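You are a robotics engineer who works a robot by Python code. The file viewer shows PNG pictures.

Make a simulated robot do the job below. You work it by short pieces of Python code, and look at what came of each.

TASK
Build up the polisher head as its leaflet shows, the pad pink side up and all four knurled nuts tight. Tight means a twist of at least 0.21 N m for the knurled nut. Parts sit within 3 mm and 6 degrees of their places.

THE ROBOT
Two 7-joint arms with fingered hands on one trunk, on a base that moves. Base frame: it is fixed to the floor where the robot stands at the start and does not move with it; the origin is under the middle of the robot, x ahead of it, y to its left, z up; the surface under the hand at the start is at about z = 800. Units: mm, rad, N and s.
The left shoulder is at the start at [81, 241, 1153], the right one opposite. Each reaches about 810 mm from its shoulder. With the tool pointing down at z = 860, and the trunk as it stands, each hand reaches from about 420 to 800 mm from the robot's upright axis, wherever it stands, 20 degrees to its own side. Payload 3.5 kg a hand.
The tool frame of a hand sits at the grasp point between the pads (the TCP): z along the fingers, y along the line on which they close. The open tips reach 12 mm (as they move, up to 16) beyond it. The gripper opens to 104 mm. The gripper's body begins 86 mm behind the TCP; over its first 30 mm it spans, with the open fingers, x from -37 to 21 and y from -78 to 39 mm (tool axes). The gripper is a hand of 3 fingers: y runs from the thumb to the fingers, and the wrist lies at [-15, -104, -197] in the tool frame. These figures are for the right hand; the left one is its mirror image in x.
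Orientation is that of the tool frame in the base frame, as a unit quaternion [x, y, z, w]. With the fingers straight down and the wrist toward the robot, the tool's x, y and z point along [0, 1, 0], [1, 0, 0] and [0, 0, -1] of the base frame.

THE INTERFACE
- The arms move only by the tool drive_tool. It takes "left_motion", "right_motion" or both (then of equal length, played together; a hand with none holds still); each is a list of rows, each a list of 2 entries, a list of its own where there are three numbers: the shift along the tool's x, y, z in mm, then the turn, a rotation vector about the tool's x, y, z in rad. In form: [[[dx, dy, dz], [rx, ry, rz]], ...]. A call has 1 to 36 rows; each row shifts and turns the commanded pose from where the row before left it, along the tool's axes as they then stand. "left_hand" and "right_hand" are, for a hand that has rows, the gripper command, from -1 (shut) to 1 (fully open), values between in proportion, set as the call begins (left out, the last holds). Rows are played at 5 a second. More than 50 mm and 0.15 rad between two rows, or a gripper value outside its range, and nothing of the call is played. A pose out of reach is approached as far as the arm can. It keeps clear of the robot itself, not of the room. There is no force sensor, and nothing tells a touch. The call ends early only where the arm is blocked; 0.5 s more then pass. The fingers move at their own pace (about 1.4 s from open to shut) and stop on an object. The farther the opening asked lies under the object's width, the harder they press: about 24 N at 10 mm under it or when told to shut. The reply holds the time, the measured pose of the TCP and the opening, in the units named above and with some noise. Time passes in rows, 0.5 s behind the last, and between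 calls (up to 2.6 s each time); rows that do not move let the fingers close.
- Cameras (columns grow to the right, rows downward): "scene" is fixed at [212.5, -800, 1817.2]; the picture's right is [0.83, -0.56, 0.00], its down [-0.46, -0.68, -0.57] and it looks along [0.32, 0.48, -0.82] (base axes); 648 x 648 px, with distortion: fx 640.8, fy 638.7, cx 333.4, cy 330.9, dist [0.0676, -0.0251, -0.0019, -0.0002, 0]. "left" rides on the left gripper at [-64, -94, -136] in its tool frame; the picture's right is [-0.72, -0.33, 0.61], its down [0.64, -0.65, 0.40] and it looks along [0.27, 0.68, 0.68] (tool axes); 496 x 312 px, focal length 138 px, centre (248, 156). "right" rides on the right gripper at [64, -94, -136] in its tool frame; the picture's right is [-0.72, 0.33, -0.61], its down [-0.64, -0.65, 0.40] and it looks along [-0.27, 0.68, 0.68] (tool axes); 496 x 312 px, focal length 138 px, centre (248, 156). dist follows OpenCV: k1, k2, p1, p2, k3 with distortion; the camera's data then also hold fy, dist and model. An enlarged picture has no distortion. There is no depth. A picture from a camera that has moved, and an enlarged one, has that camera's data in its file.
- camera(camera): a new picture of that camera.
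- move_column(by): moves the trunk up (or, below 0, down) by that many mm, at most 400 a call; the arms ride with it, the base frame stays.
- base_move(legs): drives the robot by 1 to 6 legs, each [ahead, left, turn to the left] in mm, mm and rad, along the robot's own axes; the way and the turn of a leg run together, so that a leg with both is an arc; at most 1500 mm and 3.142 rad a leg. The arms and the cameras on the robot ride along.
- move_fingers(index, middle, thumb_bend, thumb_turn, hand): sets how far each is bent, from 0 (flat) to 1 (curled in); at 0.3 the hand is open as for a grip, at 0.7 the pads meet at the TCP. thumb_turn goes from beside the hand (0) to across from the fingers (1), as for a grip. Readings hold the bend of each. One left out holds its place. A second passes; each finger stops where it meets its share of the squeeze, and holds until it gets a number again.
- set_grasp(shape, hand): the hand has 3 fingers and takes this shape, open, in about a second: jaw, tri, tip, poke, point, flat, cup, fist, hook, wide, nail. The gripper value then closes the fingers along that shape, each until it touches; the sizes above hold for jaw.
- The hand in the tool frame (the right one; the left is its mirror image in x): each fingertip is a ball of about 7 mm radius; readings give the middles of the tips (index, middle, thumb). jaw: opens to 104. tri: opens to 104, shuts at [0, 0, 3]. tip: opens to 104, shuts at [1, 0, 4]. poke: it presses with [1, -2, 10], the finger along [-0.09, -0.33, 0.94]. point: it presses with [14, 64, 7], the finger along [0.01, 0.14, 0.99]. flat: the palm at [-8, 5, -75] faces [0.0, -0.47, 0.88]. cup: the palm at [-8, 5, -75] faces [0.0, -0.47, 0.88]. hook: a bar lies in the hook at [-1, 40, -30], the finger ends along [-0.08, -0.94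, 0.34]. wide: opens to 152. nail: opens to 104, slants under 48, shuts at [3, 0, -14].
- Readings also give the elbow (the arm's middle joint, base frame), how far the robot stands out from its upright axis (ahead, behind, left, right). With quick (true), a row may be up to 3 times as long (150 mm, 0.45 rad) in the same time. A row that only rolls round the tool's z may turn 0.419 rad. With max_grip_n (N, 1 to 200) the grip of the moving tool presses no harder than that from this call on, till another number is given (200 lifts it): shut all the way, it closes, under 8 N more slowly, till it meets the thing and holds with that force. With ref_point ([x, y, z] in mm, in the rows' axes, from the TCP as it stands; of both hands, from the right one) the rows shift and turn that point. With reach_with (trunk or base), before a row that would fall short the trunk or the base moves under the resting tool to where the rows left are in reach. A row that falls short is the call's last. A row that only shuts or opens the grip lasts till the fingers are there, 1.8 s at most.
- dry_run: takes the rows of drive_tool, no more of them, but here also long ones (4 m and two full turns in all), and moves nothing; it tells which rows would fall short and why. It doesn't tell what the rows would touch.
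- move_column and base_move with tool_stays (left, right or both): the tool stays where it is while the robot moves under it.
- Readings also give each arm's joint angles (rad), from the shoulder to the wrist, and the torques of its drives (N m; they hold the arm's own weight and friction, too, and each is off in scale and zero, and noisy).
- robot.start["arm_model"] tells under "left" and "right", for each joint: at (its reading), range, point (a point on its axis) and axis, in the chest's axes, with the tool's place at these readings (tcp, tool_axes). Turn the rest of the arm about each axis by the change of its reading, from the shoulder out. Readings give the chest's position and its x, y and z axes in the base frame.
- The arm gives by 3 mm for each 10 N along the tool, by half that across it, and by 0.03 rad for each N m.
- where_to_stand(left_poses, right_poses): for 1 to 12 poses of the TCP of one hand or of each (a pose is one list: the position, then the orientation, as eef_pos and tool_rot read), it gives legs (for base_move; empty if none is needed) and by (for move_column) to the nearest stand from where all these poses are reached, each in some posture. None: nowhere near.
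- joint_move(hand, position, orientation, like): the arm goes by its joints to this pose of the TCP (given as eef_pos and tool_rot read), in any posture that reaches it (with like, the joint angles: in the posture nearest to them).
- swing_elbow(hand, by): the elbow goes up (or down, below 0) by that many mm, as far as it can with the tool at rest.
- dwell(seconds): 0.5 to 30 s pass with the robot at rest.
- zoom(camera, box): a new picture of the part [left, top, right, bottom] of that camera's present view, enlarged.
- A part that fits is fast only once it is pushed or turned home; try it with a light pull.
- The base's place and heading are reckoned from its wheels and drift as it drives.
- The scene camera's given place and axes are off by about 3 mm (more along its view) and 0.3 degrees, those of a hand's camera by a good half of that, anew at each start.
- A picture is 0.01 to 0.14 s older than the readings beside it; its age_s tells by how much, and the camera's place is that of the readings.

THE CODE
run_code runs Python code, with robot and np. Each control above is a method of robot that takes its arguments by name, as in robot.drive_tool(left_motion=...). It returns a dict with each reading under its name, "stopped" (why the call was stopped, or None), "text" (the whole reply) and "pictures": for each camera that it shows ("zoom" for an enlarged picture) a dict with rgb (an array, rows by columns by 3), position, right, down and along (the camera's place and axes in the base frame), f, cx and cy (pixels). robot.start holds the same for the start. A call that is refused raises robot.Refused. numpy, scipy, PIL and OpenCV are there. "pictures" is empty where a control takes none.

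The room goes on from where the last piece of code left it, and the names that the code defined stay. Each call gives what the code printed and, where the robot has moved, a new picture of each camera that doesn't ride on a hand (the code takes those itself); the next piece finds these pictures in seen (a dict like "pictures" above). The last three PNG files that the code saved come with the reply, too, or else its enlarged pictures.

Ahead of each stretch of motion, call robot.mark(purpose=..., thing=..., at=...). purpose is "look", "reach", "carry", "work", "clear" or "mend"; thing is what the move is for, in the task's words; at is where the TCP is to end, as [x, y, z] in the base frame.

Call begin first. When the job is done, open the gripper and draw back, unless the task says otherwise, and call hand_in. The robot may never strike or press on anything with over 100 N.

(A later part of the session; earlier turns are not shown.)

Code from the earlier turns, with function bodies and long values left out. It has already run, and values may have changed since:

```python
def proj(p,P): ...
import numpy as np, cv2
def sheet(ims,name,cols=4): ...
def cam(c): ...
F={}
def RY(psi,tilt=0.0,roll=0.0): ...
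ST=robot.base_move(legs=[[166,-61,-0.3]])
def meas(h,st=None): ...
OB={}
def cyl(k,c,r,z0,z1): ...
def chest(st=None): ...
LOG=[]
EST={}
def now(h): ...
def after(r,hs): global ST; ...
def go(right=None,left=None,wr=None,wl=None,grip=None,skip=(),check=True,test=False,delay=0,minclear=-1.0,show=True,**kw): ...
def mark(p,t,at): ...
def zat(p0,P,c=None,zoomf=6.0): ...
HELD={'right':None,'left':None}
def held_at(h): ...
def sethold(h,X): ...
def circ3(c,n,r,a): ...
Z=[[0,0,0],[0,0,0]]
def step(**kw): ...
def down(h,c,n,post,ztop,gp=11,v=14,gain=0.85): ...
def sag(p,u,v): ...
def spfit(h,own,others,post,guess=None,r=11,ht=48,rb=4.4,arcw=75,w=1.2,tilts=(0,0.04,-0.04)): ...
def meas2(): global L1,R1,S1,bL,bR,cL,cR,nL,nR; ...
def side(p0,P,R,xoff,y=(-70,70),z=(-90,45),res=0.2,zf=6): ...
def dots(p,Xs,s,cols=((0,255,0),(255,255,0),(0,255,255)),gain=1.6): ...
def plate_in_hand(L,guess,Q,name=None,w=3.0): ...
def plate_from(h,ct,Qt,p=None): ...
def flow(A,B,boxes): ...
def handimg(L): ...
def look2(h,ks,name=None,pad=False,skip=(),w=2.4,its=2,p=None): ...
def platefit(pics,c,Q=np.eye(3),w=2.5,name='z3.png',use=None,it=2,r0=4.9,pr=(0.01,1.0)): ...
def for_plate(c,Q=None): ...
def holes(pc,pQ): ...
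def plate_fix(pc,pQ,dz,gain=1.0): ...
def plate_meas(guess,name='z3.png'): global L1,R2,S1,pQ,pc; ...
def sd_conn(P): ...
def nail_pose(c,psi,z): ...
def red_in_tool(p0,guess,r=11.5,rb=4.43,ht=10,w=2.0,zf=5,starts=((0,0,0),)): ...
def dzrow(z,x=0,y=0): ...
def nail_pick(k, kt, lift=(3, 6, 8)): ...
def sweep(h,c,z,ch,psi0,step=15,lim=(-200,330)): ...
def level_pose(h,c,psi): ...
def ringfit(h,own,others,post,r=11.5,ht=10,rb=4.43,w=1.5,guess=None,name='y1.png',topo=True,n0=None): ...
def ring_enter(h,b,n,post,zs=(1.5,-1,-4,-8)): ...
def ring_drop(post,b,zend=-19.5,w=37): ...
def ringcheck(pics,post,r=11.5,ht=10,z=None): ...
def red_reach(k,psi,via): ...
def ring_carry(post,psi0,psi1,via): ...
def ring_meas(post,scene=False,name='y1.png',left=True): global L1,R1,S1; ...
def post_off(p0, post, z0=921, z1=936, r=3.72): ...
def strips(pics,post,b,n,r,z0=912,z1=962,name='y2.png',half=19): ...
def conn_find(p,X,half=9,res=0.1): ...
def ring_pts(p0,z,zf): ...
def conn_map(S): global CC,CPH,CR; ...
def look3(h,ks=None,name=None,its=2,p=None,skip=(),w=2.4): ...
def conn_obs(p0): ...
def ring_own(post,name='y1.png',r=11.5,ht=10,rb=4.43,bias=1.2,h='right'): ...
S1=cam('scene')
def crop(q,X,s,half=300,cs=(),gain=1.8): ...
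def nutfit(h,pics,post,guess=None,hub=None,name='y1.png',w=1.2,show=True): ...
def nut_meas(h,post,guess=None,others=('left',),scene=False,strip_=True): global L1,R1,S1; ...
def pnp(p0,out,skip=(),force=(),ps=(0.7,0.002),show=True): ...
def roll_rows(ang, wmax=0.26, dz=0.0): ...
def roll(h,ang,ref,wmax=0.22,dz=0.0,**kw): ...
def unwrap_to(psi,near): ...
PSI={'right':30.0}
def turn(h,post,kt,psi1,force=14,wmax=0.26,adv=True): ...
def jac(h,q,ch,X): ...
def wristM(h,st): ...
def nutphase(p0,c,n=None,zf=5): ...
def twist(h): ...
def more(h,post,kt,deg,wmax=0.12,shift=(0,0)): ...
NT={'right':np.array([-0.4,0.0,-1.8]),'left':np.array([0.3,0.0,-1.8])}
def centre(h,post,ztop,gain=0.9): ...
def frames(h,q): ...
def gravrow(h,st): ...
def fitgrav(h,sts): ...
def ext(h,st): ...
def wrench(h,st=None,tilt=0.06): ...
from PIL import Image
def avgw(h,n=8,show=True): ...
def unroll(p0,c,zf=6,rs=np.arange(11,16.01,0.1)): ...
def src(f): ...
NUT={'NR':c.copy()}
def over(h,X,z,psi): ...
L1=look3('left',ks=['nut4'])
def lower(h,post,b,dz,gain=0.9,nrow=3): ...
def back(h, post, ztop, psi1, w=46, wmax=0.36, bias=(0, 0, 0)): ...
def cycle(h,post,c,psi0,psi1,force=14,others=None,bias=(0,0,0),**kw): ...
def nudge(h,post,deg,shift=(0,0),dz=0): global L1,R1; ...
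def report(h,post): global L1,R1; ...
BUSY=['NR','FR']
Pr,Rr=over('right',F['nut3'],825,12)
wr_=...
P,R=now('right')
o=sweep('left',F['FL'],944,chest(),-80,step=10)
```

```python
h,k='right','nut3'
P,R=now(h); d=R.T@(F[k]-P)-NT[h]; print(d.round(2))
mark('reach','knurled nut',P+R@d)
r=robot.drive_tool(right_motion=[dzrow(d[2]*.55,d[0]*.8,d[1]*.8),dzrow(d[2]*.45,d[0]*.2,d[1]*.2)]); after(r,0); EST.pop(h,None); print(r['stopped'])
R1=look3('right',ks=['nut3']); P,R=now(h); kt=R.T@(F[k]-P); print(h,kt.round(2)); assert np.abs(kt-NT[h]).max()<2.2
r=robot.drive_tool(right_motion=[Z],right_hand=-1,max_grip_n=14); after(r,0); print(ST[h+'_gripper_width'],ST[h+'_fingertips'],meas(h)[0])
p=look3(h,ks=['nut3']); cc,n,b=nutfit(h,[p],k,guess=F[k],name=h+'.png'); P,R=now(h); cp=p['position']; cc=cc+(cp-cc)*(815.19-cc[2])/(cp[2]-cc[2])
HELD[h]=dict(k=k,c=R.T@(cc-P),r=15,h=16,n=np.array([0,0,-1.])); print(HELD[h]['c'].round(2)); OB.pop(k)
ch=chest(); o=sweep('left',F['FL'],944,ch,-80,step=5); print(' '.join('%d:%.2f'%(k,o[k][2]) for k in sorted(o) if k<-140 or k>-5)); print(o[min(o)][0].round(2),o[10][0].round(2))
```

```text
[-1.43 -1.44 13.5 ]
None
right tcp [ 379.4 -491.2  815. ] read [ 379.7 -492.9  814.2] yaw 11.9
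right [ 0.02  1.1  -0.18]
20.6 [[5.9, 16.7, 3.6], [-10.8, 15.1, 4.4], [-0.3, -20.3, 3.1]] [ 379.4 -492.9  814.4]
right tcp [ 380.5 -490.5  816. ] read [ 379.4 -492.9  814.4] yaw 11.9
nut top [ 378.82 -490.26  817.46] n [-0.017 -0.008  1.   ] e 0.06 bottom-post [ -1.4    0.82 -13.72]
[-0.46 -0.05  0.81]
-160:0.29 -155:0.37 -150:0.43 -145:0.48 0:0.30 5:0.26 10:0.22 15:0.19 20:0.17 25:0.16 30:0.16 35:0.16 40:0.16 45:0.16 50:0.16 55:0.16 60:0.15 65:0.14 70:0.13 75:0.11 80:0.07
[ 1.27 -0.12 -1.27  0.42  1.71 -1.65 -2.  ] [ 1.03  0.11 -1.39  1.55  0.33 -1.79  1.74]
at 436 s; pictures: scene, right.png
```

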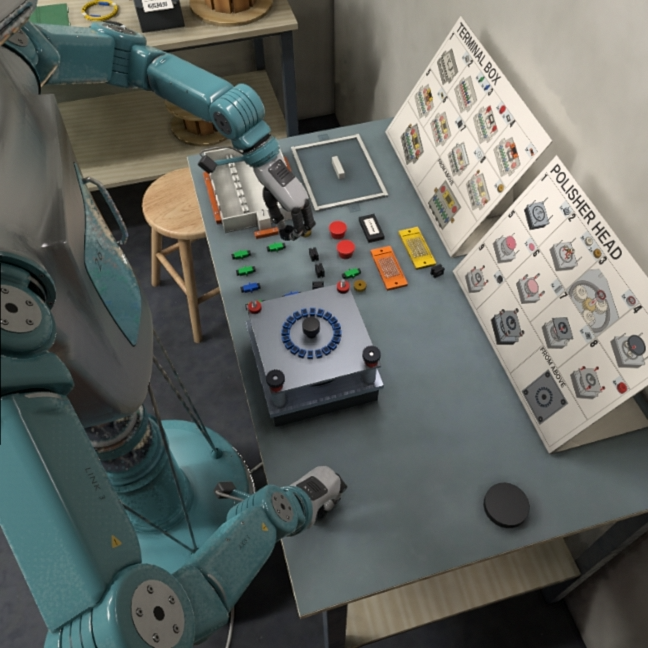

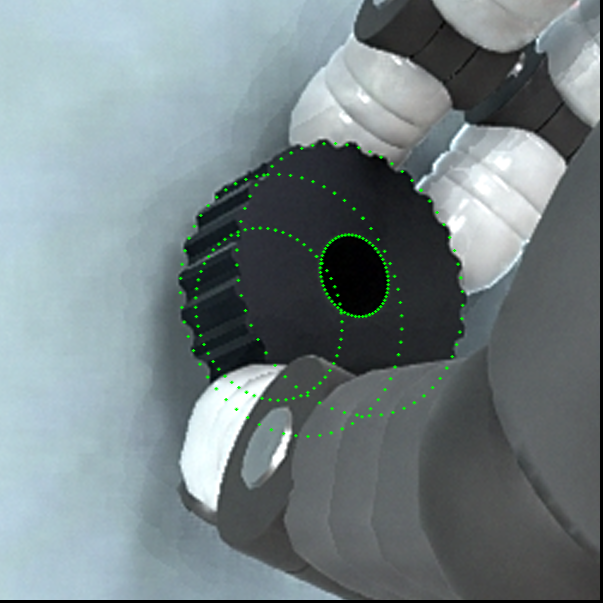

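```python
Rl=RY(45); Pl=np.array([*F['FL'][:2],964.5])-Rl@HELD['left']['c']; P,R=now('left')
wl_=[(Pl+[-3,25,16],RY(25),30,20),(Pl+[0,0,10],Rl,14,6),(Pl,Rl,8,0)]
P,R=now('right'); wr_=[(P+[0,0,70],R,24,35),(np.array([425,-440,962.]),R,24,0)]
mark('carry','knurled nut',Pl)
go(right=wr_,left=wl_,minclear=2)
PSI['left']=45
c,n,b=nut_meas('left','FL',held_at('left'),others=('right',),scene=True); print(ST['left_joint angles'])
```

```text
right rows 19 clear 80.5 tp @18
left rows 19 clear 5.4 FL @18
right at [ 424.  -441.8  960.4] err [-1.  -1.8 -1.6] [-0.05  0.09 -0.01] w 18.3 stopped None
left at [ 617.  -217.5  962.4] err [ 0.8 -3.1 -0.5] [0.   0.   0.08] w 15.4 stopped None
left tcp [ 616.2 -216.4  962.5] read [ 617.  -217.5  962.4] yaw 45.1
right tcp [ 423.5 -440.8  960.9] read [ 424.  -441.8  960.4] yaw 11.9
nut top [ 618.53 -217.74  963.74] n [-0.008 -0.01   1.   ] e 0.17 bottom-post [ 0.92 -2.69  4.67]
in tool [-2.6   0.69 -1.19] gap to red 17.54 [13.08, -1.99, 3.89, 1.57, -0.71, -0.49, 0.04]
right t [ 0.53 -0.85  0.  ] ring side offset 2.78 post seen at -0.02
scene t [ 0.82 -0.57  0.  ] ring side offset 2.29 post seen at 0.18
[1.225, -0.084, -1.518, 1.216, 0.698, -1.974, 2.311]
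at 440 s; pictures: scene, y1.png, z1.png
```

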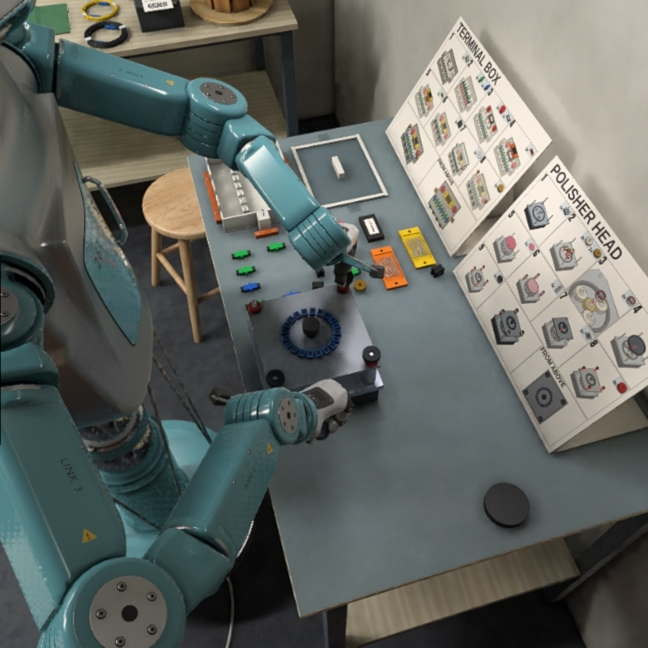

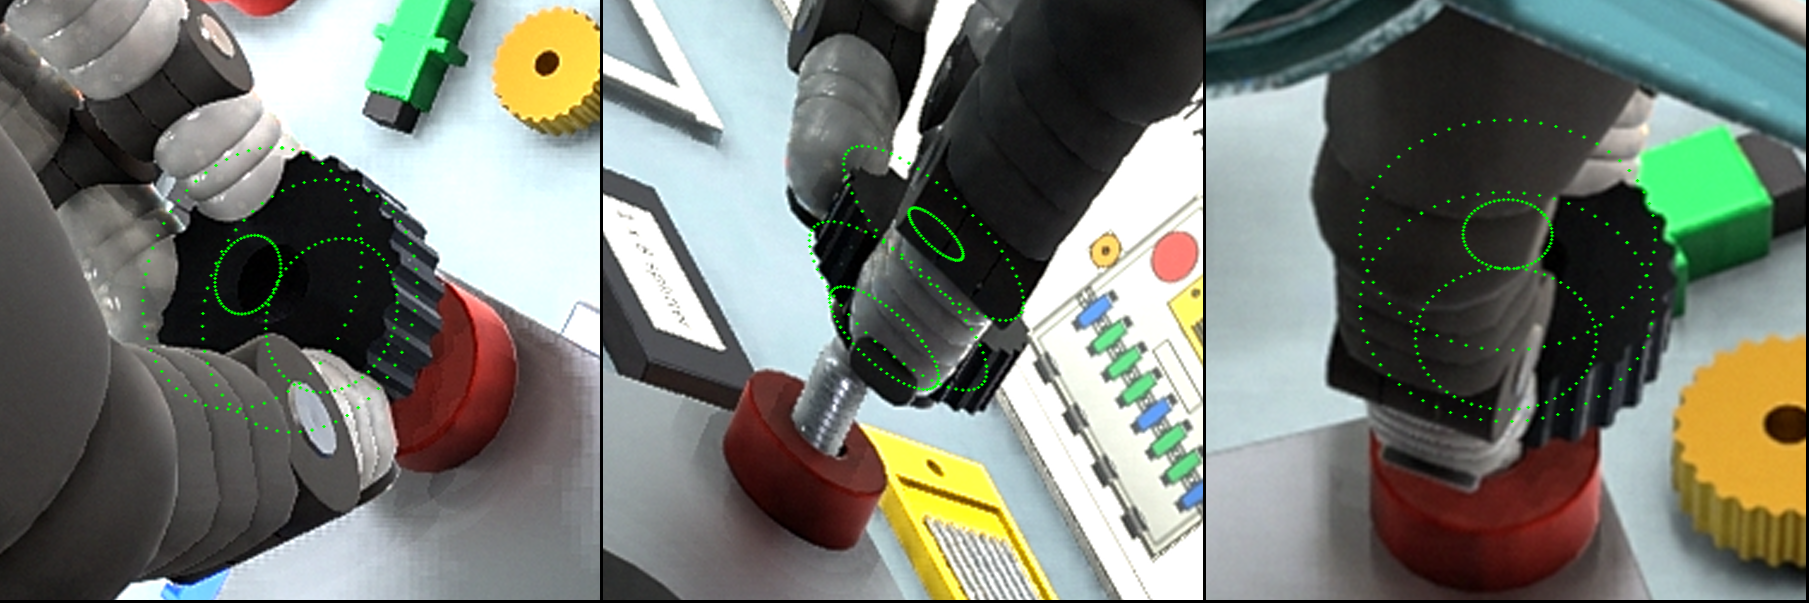

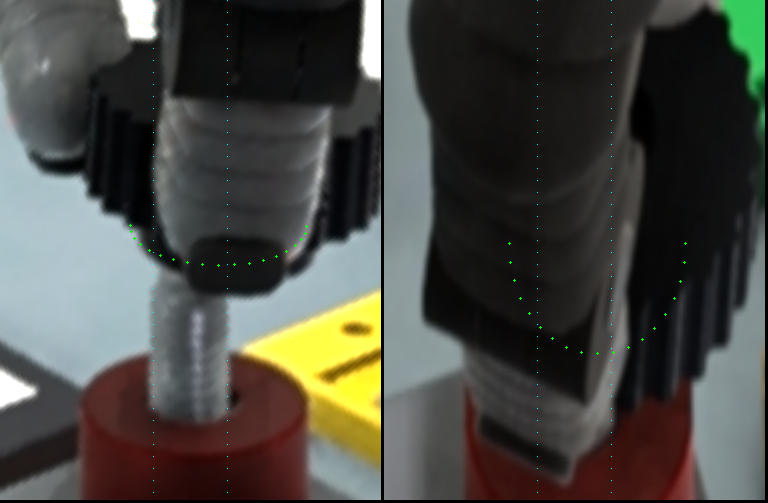

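```python
print(ST['left_fingertips'],ST['left_bend'])
for s in LOG[-45::4]: print(s['clock'],s['left_gripper_width'],s['left_fingertips'])
ims=[crop(zat(q,c-[0,0,5],zoomf=6),c-[0,0,5],3 if q['cam']!='scene' else 2.2,half=330,gain=3.0) for q in (L1,R1,S1)]
sheet(ims,'a.png',3)
```

```text
[[-5.7, 12.9, 2.4], [10.8, 8.6, 2.3], [-0.3, -16.2, 3.2]] [0.67, 0.7, 0.63, 1.0]
349.5 40.5 [[-6.0, 27.0, 3.1], [11.2, 26.4, 4.3], [0.1, -27.7, 3.8]]
355.3 41.5 [[-5.9, 28.7, 3.2], [10.8, 27.6, 4.5], [-0.7, -29.4, 3.8]]
361.7 19.3 [[-6.1, 16.7, 3.9], [10.8, 15.1, 3.3], [0.2, -18.9, 3.1]]
375.0 19.2 [[-6.1, 16.7, 3.9], [11.0, 14.2, 4.2], [0.1, -19.0, 3.4]]
392.9 18.9 [[-6.1, 16.7, 3.9], [11.0, 14.2, 4.2], [0.0, -18.9, 3.3]]
406.7 19.5 [[-6.7, 17.2, 4.3], [9.8, 13.8, 3.6], [-0.6, -18.1, 2.7]]
413.6 19.6 [[-6.0, 16.7, 3.5], [11.0, 13.9, 2.7], [-0.2, -18.7, 2.4]]
416.4 19.5 [[-6.0, 16.7, 3.5], [11.0, 13.9, 2.7], [-1.2, -20.3, 3.0]]
419.9 15.2 [[-5.7, 12.9, 2.4], [11.2, 10.3, 3.2], [-0.2, -15.7, 2.2]]
425.4 15.8 [[-5.7, 12.9, 2.4], [11.7, 8.7, 1.2], [-0.2, -15.7, 2.2]]
428.7 15.4 [[-5.7, 12.9, 2.4], [10.8, 8.6, 2.3], [-0.3, -16.2, 3.2]]
440.3 15.4 [[-5.7, 12.9, 2.4], [10.8, 8.6, 2.3], [-0.3, -16.2, 3.2]]
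at 440 s; pictures: a.png
```

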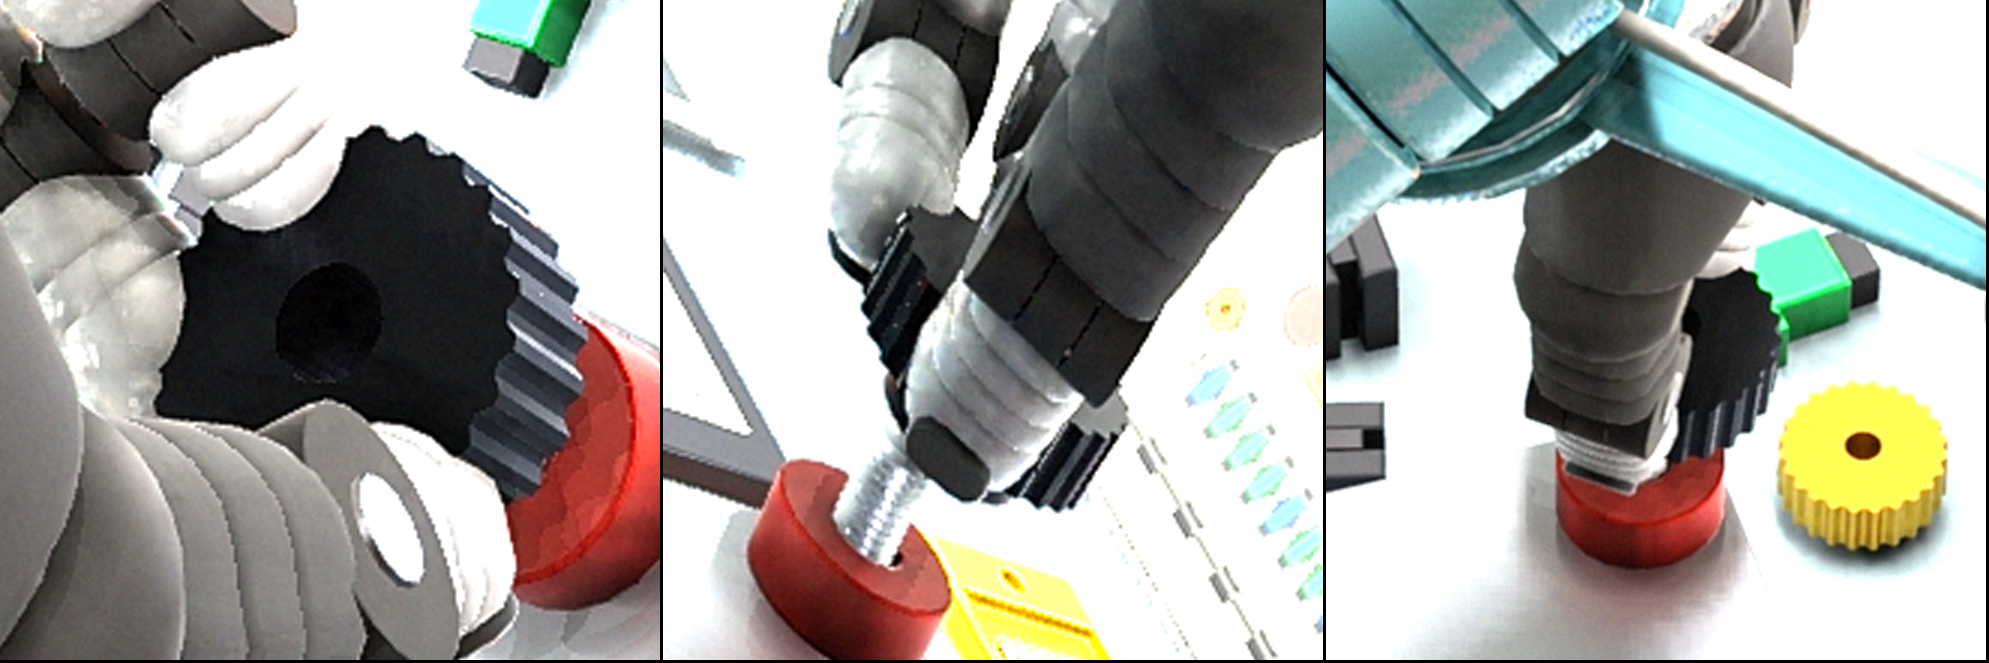

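```python
qs=[zat(q,c-[0,0,5],zoomf=6) for q in (L1,R1,S1)]
for i,q in enumerate(qs):
    I=np.clip(255*(q['rgb']/255.)**0.5*1.3,0,255).astype(np.uint8); s=3 if i<2 else 2
    Image.fromarray(cv2.resize(I,None,fx=s,fy=s,interpolation=cv2.INTER_CUBIC)).save('q%d.png'%i); print(q['rgb'].shape)
```

```text
(312, 496, 3)
(312, 496, 3)
(648, 648, 3)
at 440 s; pictures: q0.png, q1.png, q2.png
```

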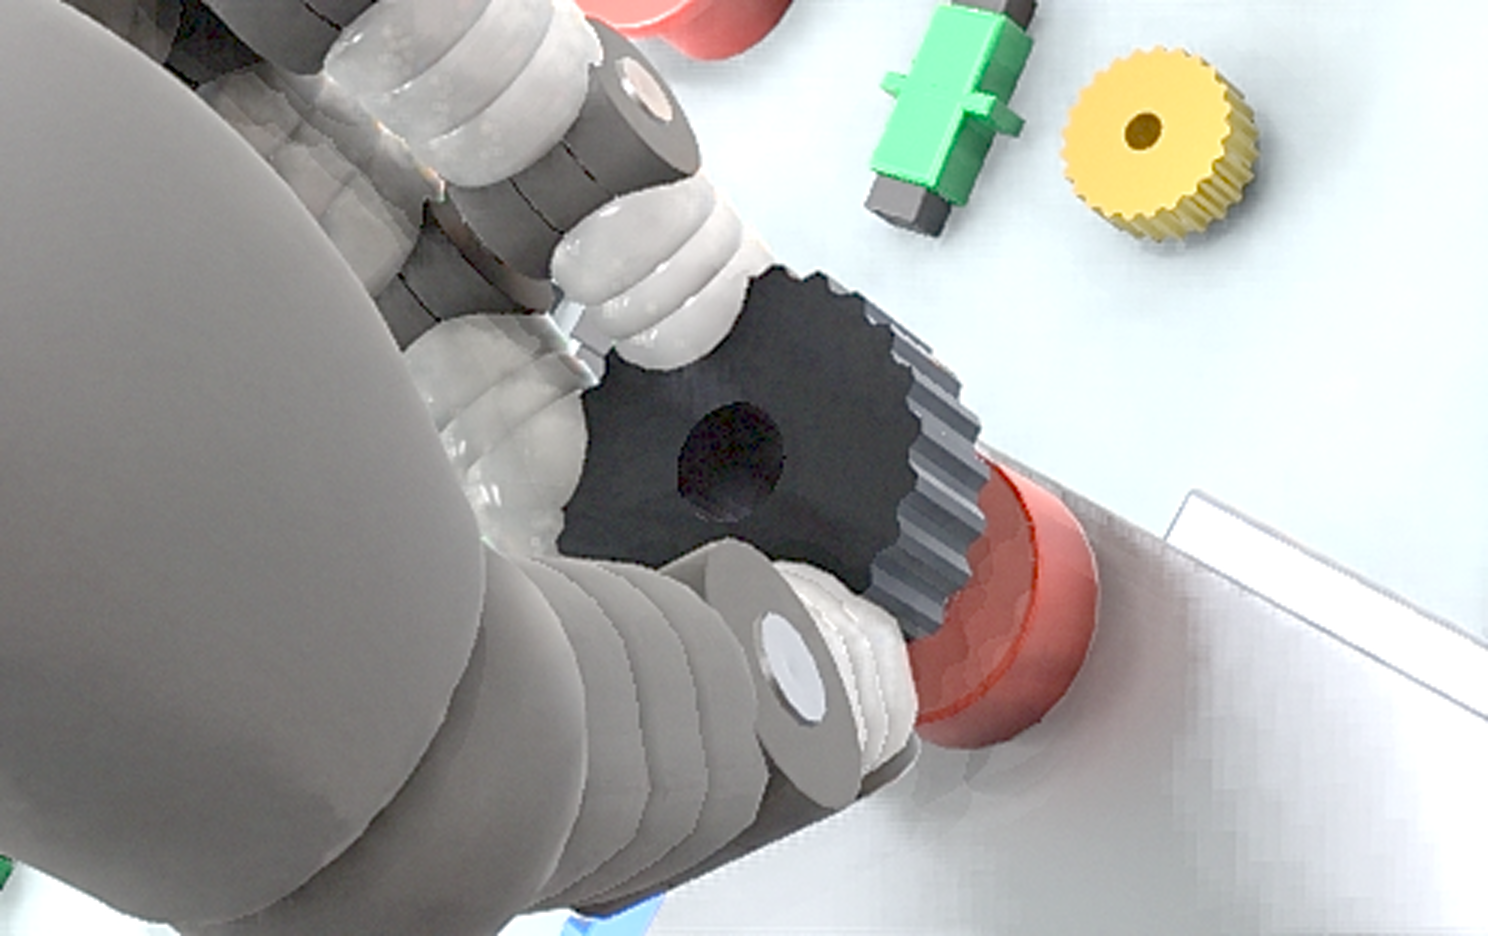

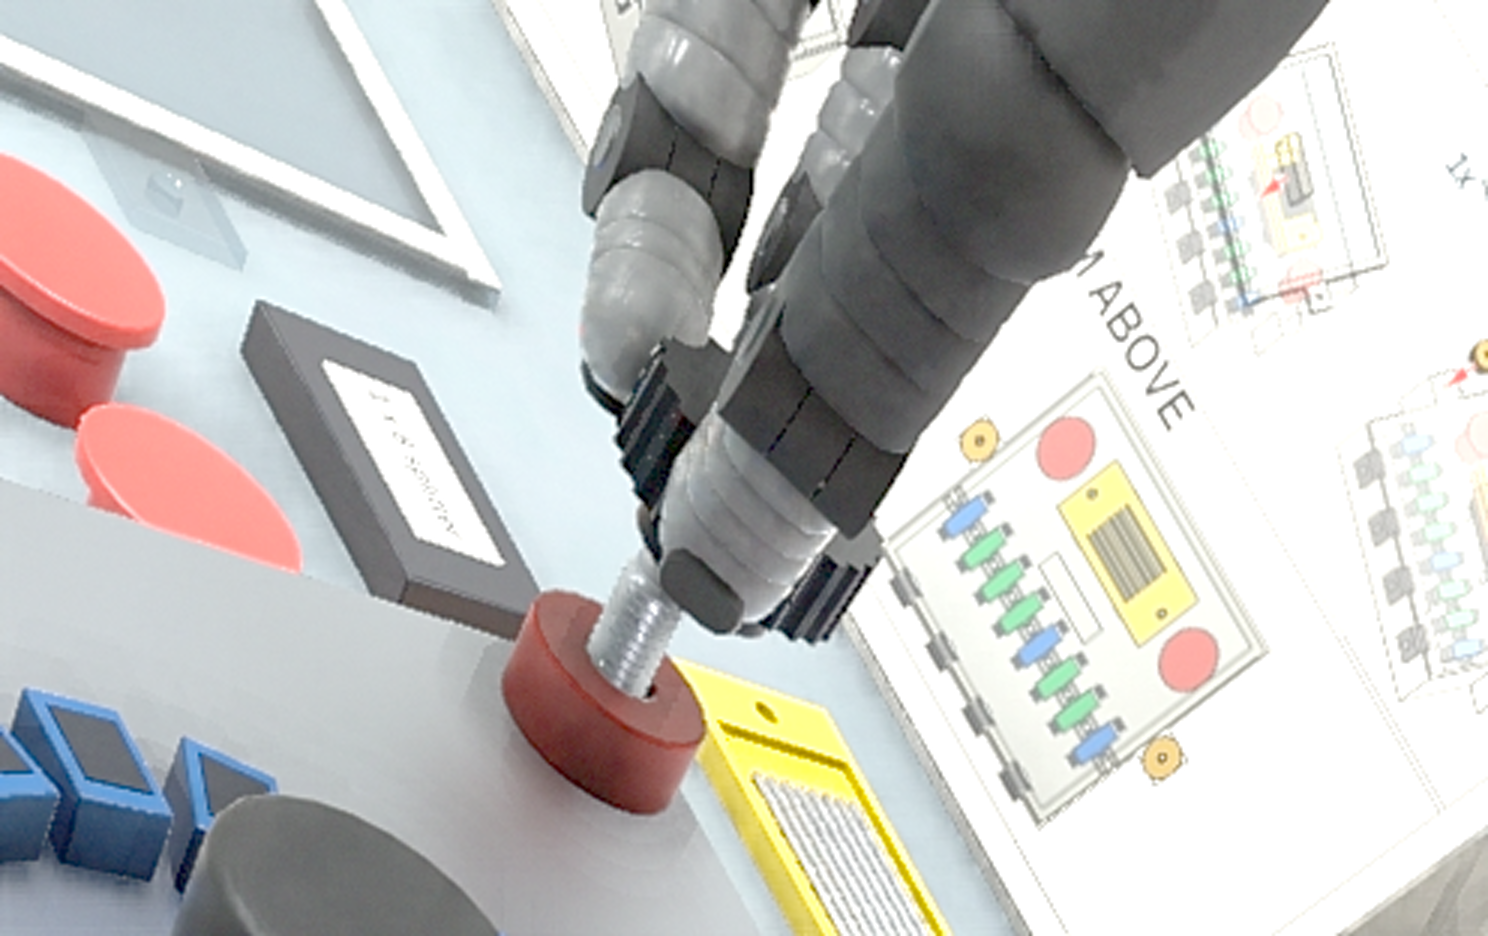

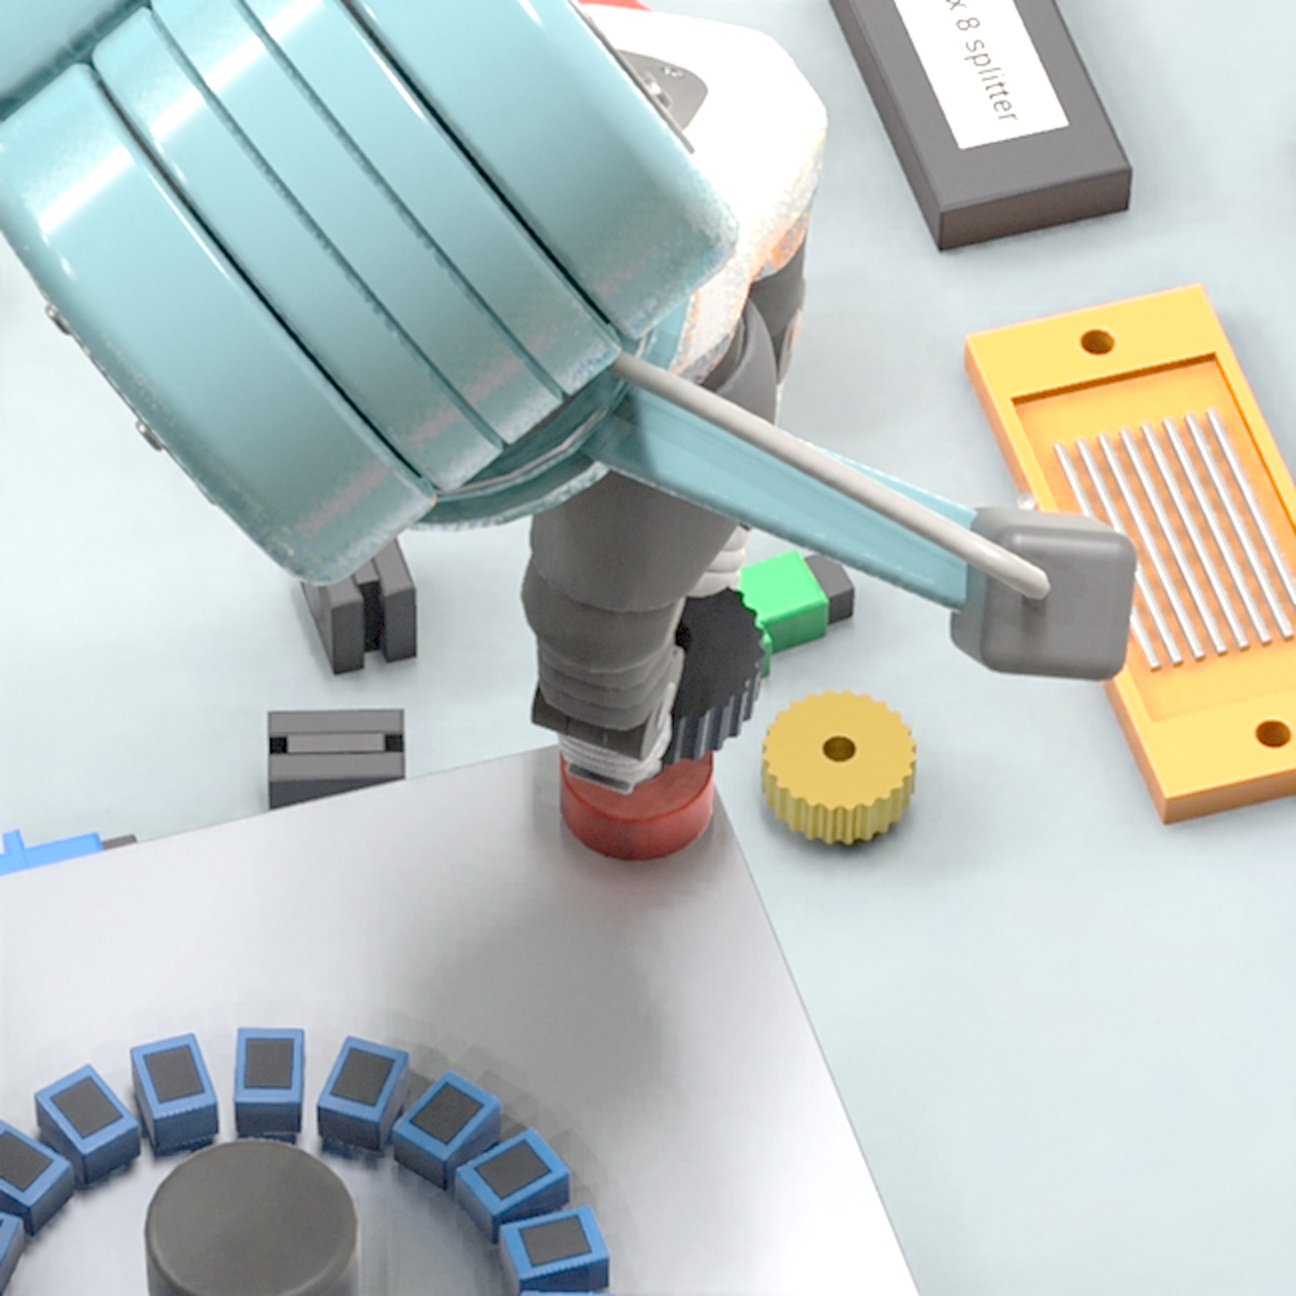

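```python
from scipy.optimize import least_squares
def ptfit(obs,c0,t0=(0,0)):
    aa=np.radians(np.arange(0,360,1.0))
    def res(x):
        n=np.array([x[3],x[4],1.]); n/=np.linalg.norm(n); out=[]
        for q,s,r_,dz,pts,wt in obs:
            C=proj(q,circ3(x[:3]+dz*n,n,r_,aa)); pp=(np.array(pts,float)+0.5)/s-0.5
            A=C; B=np.roll(C,-1,0); D=B-A
            for p_ in pp:
                t=np.clip(((p_-A)*D).sum(1)/(D*D).sum(1),0,1); E=p_-(A+t[:,None]*D); dd=np.linalg.norm(E,axis=1); i=dd.argmin()
                out.append(wt*dd[i]*np.sign(E[i,0]*D[i,1]-E[i,1]*D[i,0])*np.linalg.norm(q['position']-x[:3])/q['f'])
        return np.array(out)
    s=least_squares(res,np.r_[c0,t0],loss='soft_l1',f_scale=0.3,x_scale=[1,1,1,.05,.05]); n=np.array([s.x[3],s.x[4],1.]); n/=np.linalg.norm(n)
    return s.x[:3],n,s.fun
obs=[(qs[0],3,4.28,0,[(678,468),(784,455),(742,402),(722,521),(695,422),(772,418),(770,498),(690,503)],2),
(qs[0],3,14.5,0,[(778,266),(822,273),(862,293),(892,327),(913,368),(921,428),(916,485),(899,535),(612,348),(558,548)],1),
(qs[0],3,14.5,-11,[(930,347),(962,385),(979,425),(985,525),(970,580),(942,628)],1),
(qs[1],3,14.5,0,[(665,340),(712,340),(880,548),(872,565)],1),
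(qs[1],3,14.5,-11,[(615,438),(622,460),(638,495),(812,642),(790,638),(835,630)],1),
(qs[1],3,8.8,-16,[(640,520),(655,555),(750,635)],0.6),
(qs[2],2,14.5,0,[(728,588),(745,600),(757,620),(765,645),(762,670),(750,690),(735,702),(717,710),(697,716)],0.6),
(qs[2],2,14.5,-11,[(750,718),(738,737),(720,751),(700,758),(680,760)],0.6)]
c,n,e=ptfit(obs,c+[1,0,-2]); b=c-16*n; P,R=now('left')
print(c.round(2),n.round(3),'rms',np.sqrt((e**2).mean()).round(2),'in tool',(R.T@(c-P)).round(2),(R.T@n).round(3),'bottom-post',(b-F['FL']).round(2)); print(e.round(1))
cs=[(c,n,4.28),(c,n,14.5),(c-11*n,n,14.5),(b,n,8.8)]
sheet([crop(q,c-[0,0,10],3 if q['cam']=='scene' else 2.4,cs=cs,gain=2.5) for q in qs],'a.png',3)
```

```text
[ 618.5  -220.53  962.83] [ 0.052 -0.067  0.996] rms 0.32 in tool [-4.55 -1.31 -0.28] [-0.086 -0.01  -0.996] bottom-post [-0.07 -4.57  3.82]
[-0.1  0.   0.  -0.2 -0.4  0.3 -0.5  0.2 -0.1 -0.2 -0.3 -0.3 -0.3 -0.2
 -0.3 -0.4 -0.2 -0.3 -0.3 -0.1  0.   0.  -0.1 -0.2 -0.8  0.6  0.9  0.2
 -0.5  0.1  0.2  0.8  0.6 -0.2 -0.1 -0.   0.3  0.3  0.1  0.1 -0.2 -0.3
 -0.3 -0.2 -0.   0.  -0.  -0.1 -0.   0.1  0.4]
at 440 s; pictures: a.png
```

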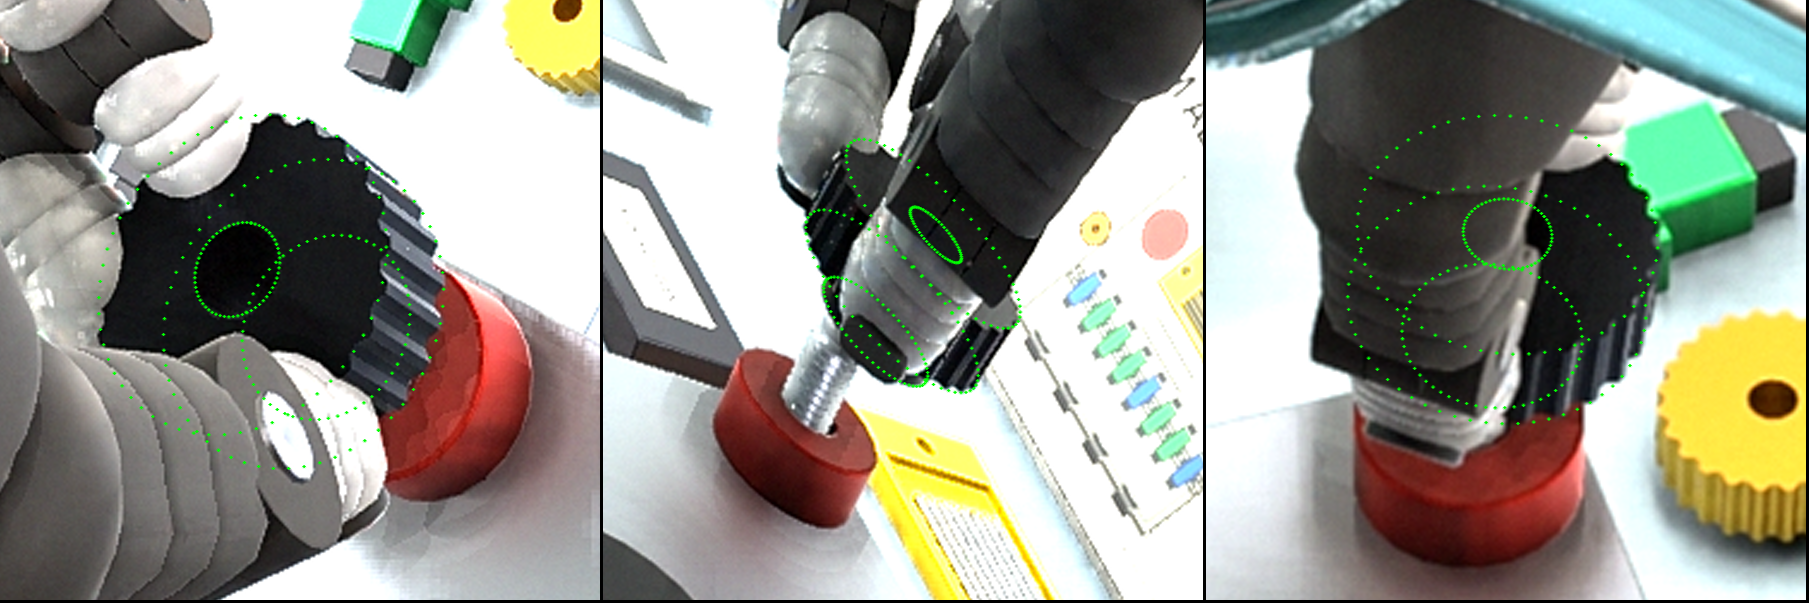

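```python
sethold('left',c); HELD['left']['n']=R.T@n
def held_show(h,post,others=('right',),scene=True):
    global L1,R1,S1
    L1=look3('left',skip=[post]+BUSY); R1=look3('right',skip=[post]+BUSY); S1=cam('scene'); P,R=now(h); c=held_at(h); n=R@HELD[h]['n']; b=c-16*n
    print('held: top',c.round(2),n.round(3),'bottom-post',(b-F[post]).round(2),ST[h+'_gripper_width'],ST[h+'_joint torques'])
    cs=[(c,n,4.28),(c,n,14.5),(c-11*n,n,14.5),(b,n,8.8)]; ps=[L1,R1] if h=='left' else [R1,L1]
    qs=[zat(q,c-[0,0,5],zoomf=6) for q in ps+[S1]]
    sheet([crop(q,c-[0,0,10],3 if q['cam']=='scene' else 2.4,cs=cs,gain=2.5) for q in qs],'a.png',3)
    strips([ps[1],S1],post,b,n,8.8,z0=920,z1=970,name='z1.png'); return c,n,b
lower('left','FL',b,1.0,gain=1.0,nrow=2)
c,n,b=held_show('left','FL')
```

```text
None [ 615.  -210.7  961.9] 
left tcp [ 616.  -210.8  961.7] read [ 615.  -210.7  961.9] yaw 45.1
right tcp [ 423.7 -441.1  960.9] read [ 424.1 -442.   960.4] yaw 11.9
held: top [ 618.27 -214.93  961.97] [ 0.053 -0.066  0.996] bottom-post [-0.31  1.01  2.95] 15.4 [12.55, -2.6, 3.99, 0.6, -0.63, -0.51, 0.01]
right t [ 0.53 -0.85  0.  ] ring side offset -1.02 post seen at -0.06
scene t [ 0.82 -0.57  0.  ] ring side offset -0.83 post seen at -0.02
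at 441 s; pictures: scene, a.png, z1.png
```

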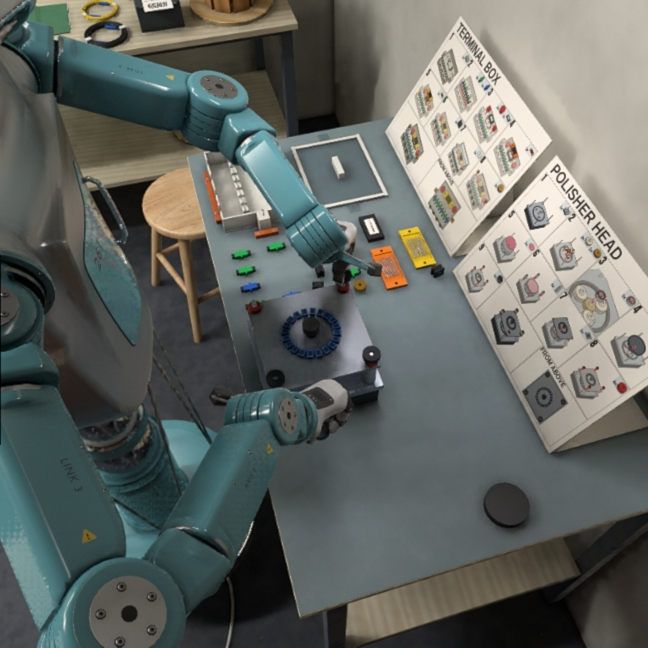

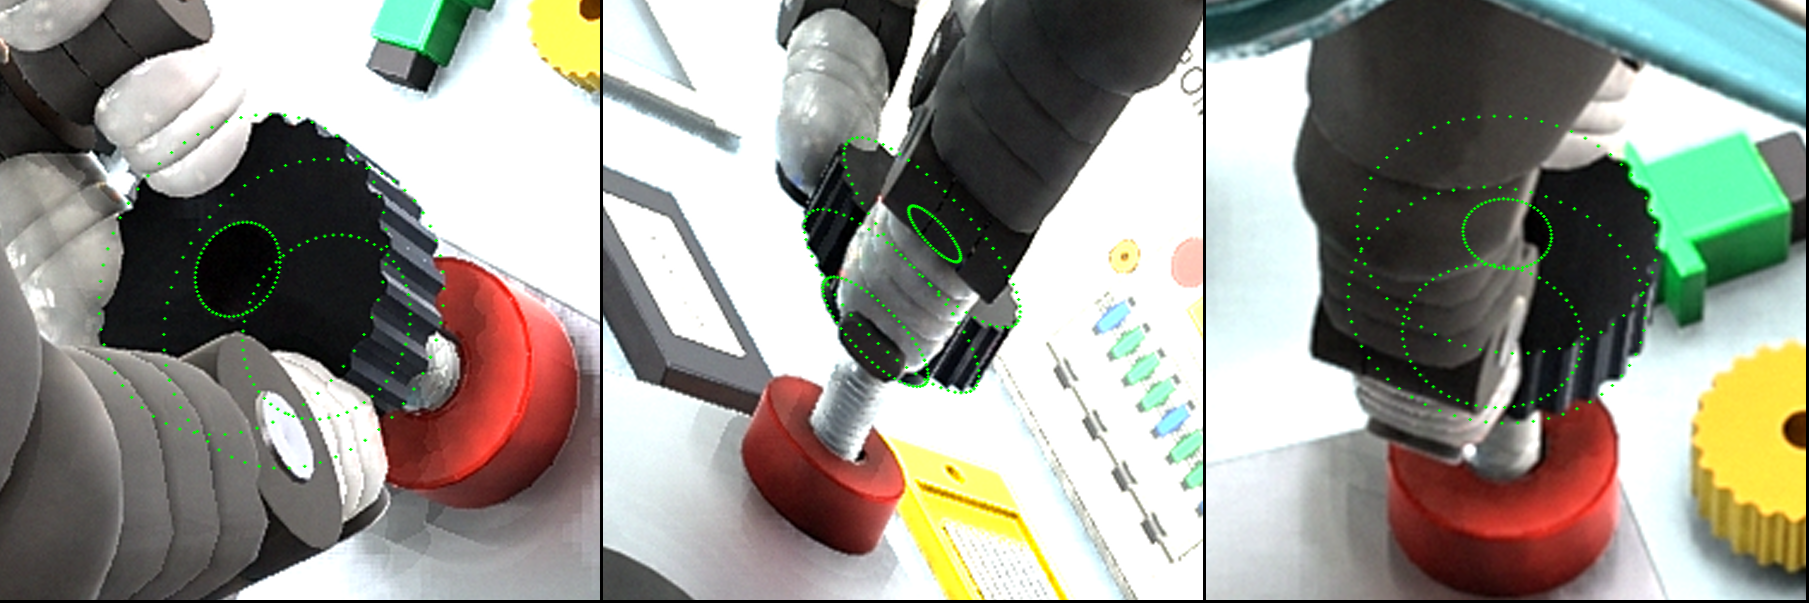

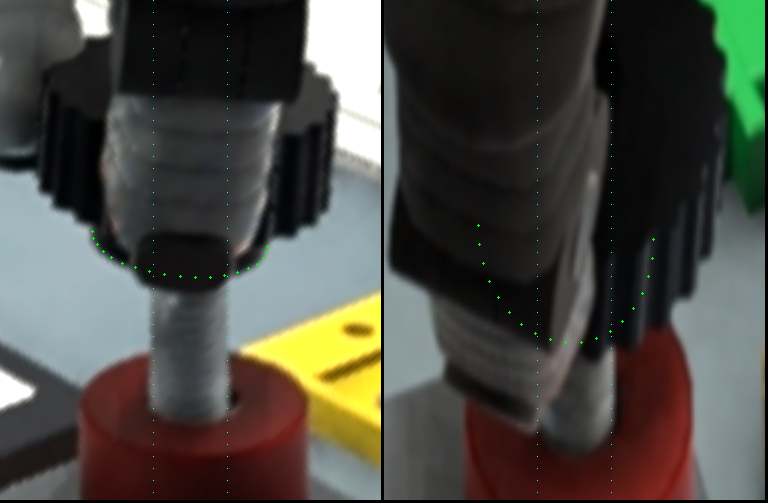

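```python
lower('left','FL',b,6.3,gain=0.65)
c,n,b=held_show('left','FL')
```

```text
None [ 618.3 -213.   958.5] 
left tcp [ 616.7 -211.9  958.4] read [ 618.3 -213.   958.5] yaw 45.0
right tcp [ 423.6 -441.   960.9] read [ 423.8 -441.9  960.4] yaw 11.9
held: top [ 618.98 -216.01  958.7 ] [ 0.053 -0.065  0.996] bottom-post [ 0.4  -0.08 -0.31] 13.8 [12.02, -1.48, 3.46, 0.36, -0.46, -0.45, -0.06]
right t [ 0.53 -0.85  0.  ] ring side offset 0.28 post seen at -0.16
scene t [ 0.82 -0.57  0.  ] ring side offset 0.38 post seen at -0.02
at 442 s; pictures: scene, a.png, z1.png
```

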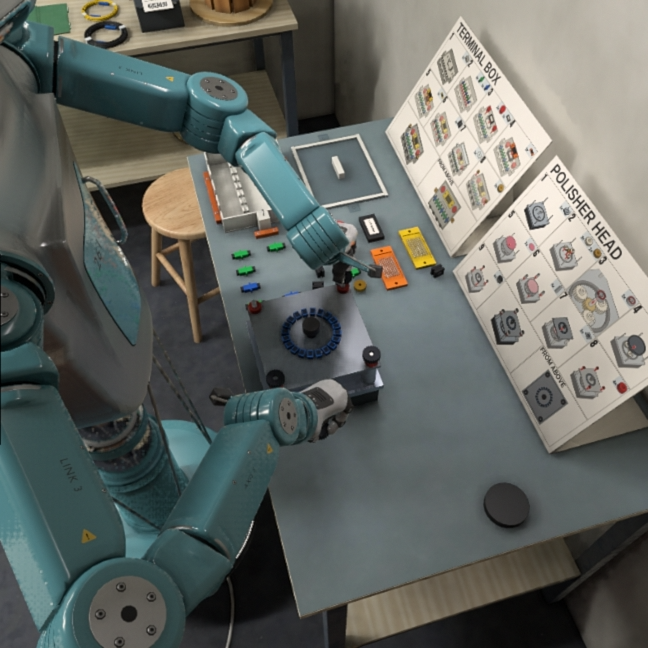

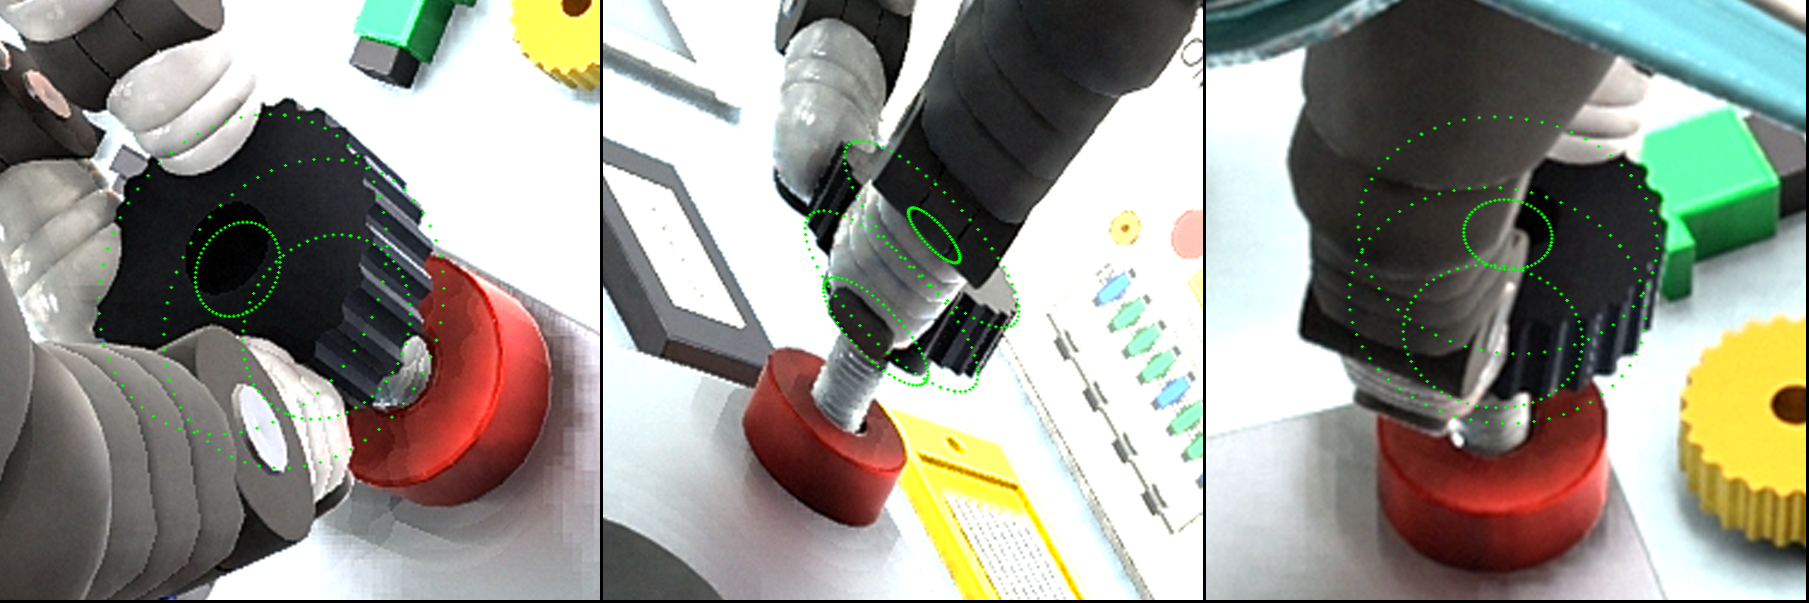

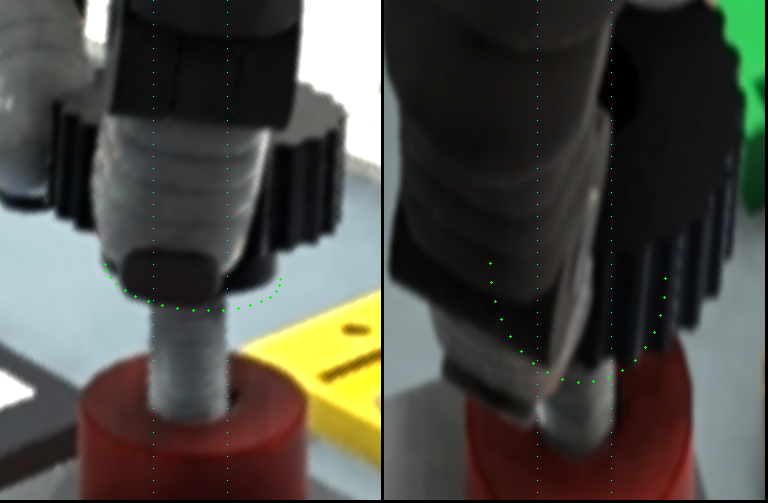

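```python
def qshow(c):
    qs=[zat(q,c-[0,0,5],zoomf=6) for q in (L1,R1,S1)]
    for i,q in enumerate(qs):
        I=np.clip(255*(q['rgb']/255.)**0.5*1.3,0,255).astype(np.uint8); s=3 if i<2 else 2
        I=cv2.resize(I,None,fx=s,fy=s,interpolation=cv2.INTER_CUBIC); Image.fromarray(I[:936]).save('q%d.png'%i)
    return qs
qs=qshow(c); print(ST['left_fingertips'],ST['left_bend'],[s['left_joint torques'] for s in LOG[-3:]])
```

```text
[[-6.8, 14.7, 4.1], [10.8, 8.6, 2.3], [1.8, -12.9, 2.9]] [0.64, 0.7, 0.64, 1.0] [[13.08, -1.99, 3.89, 1.57, -0.71, -0.49, 0.04], [12.55, -2.6, 3.99, 0.6, -0.63, -0.51, 0.01], [12.02, -1.48, 3.46, 0.36, -0.46, -0.45, -0.06]]
at 442 s; pictures: q0.png, q1.png, q2.png
```

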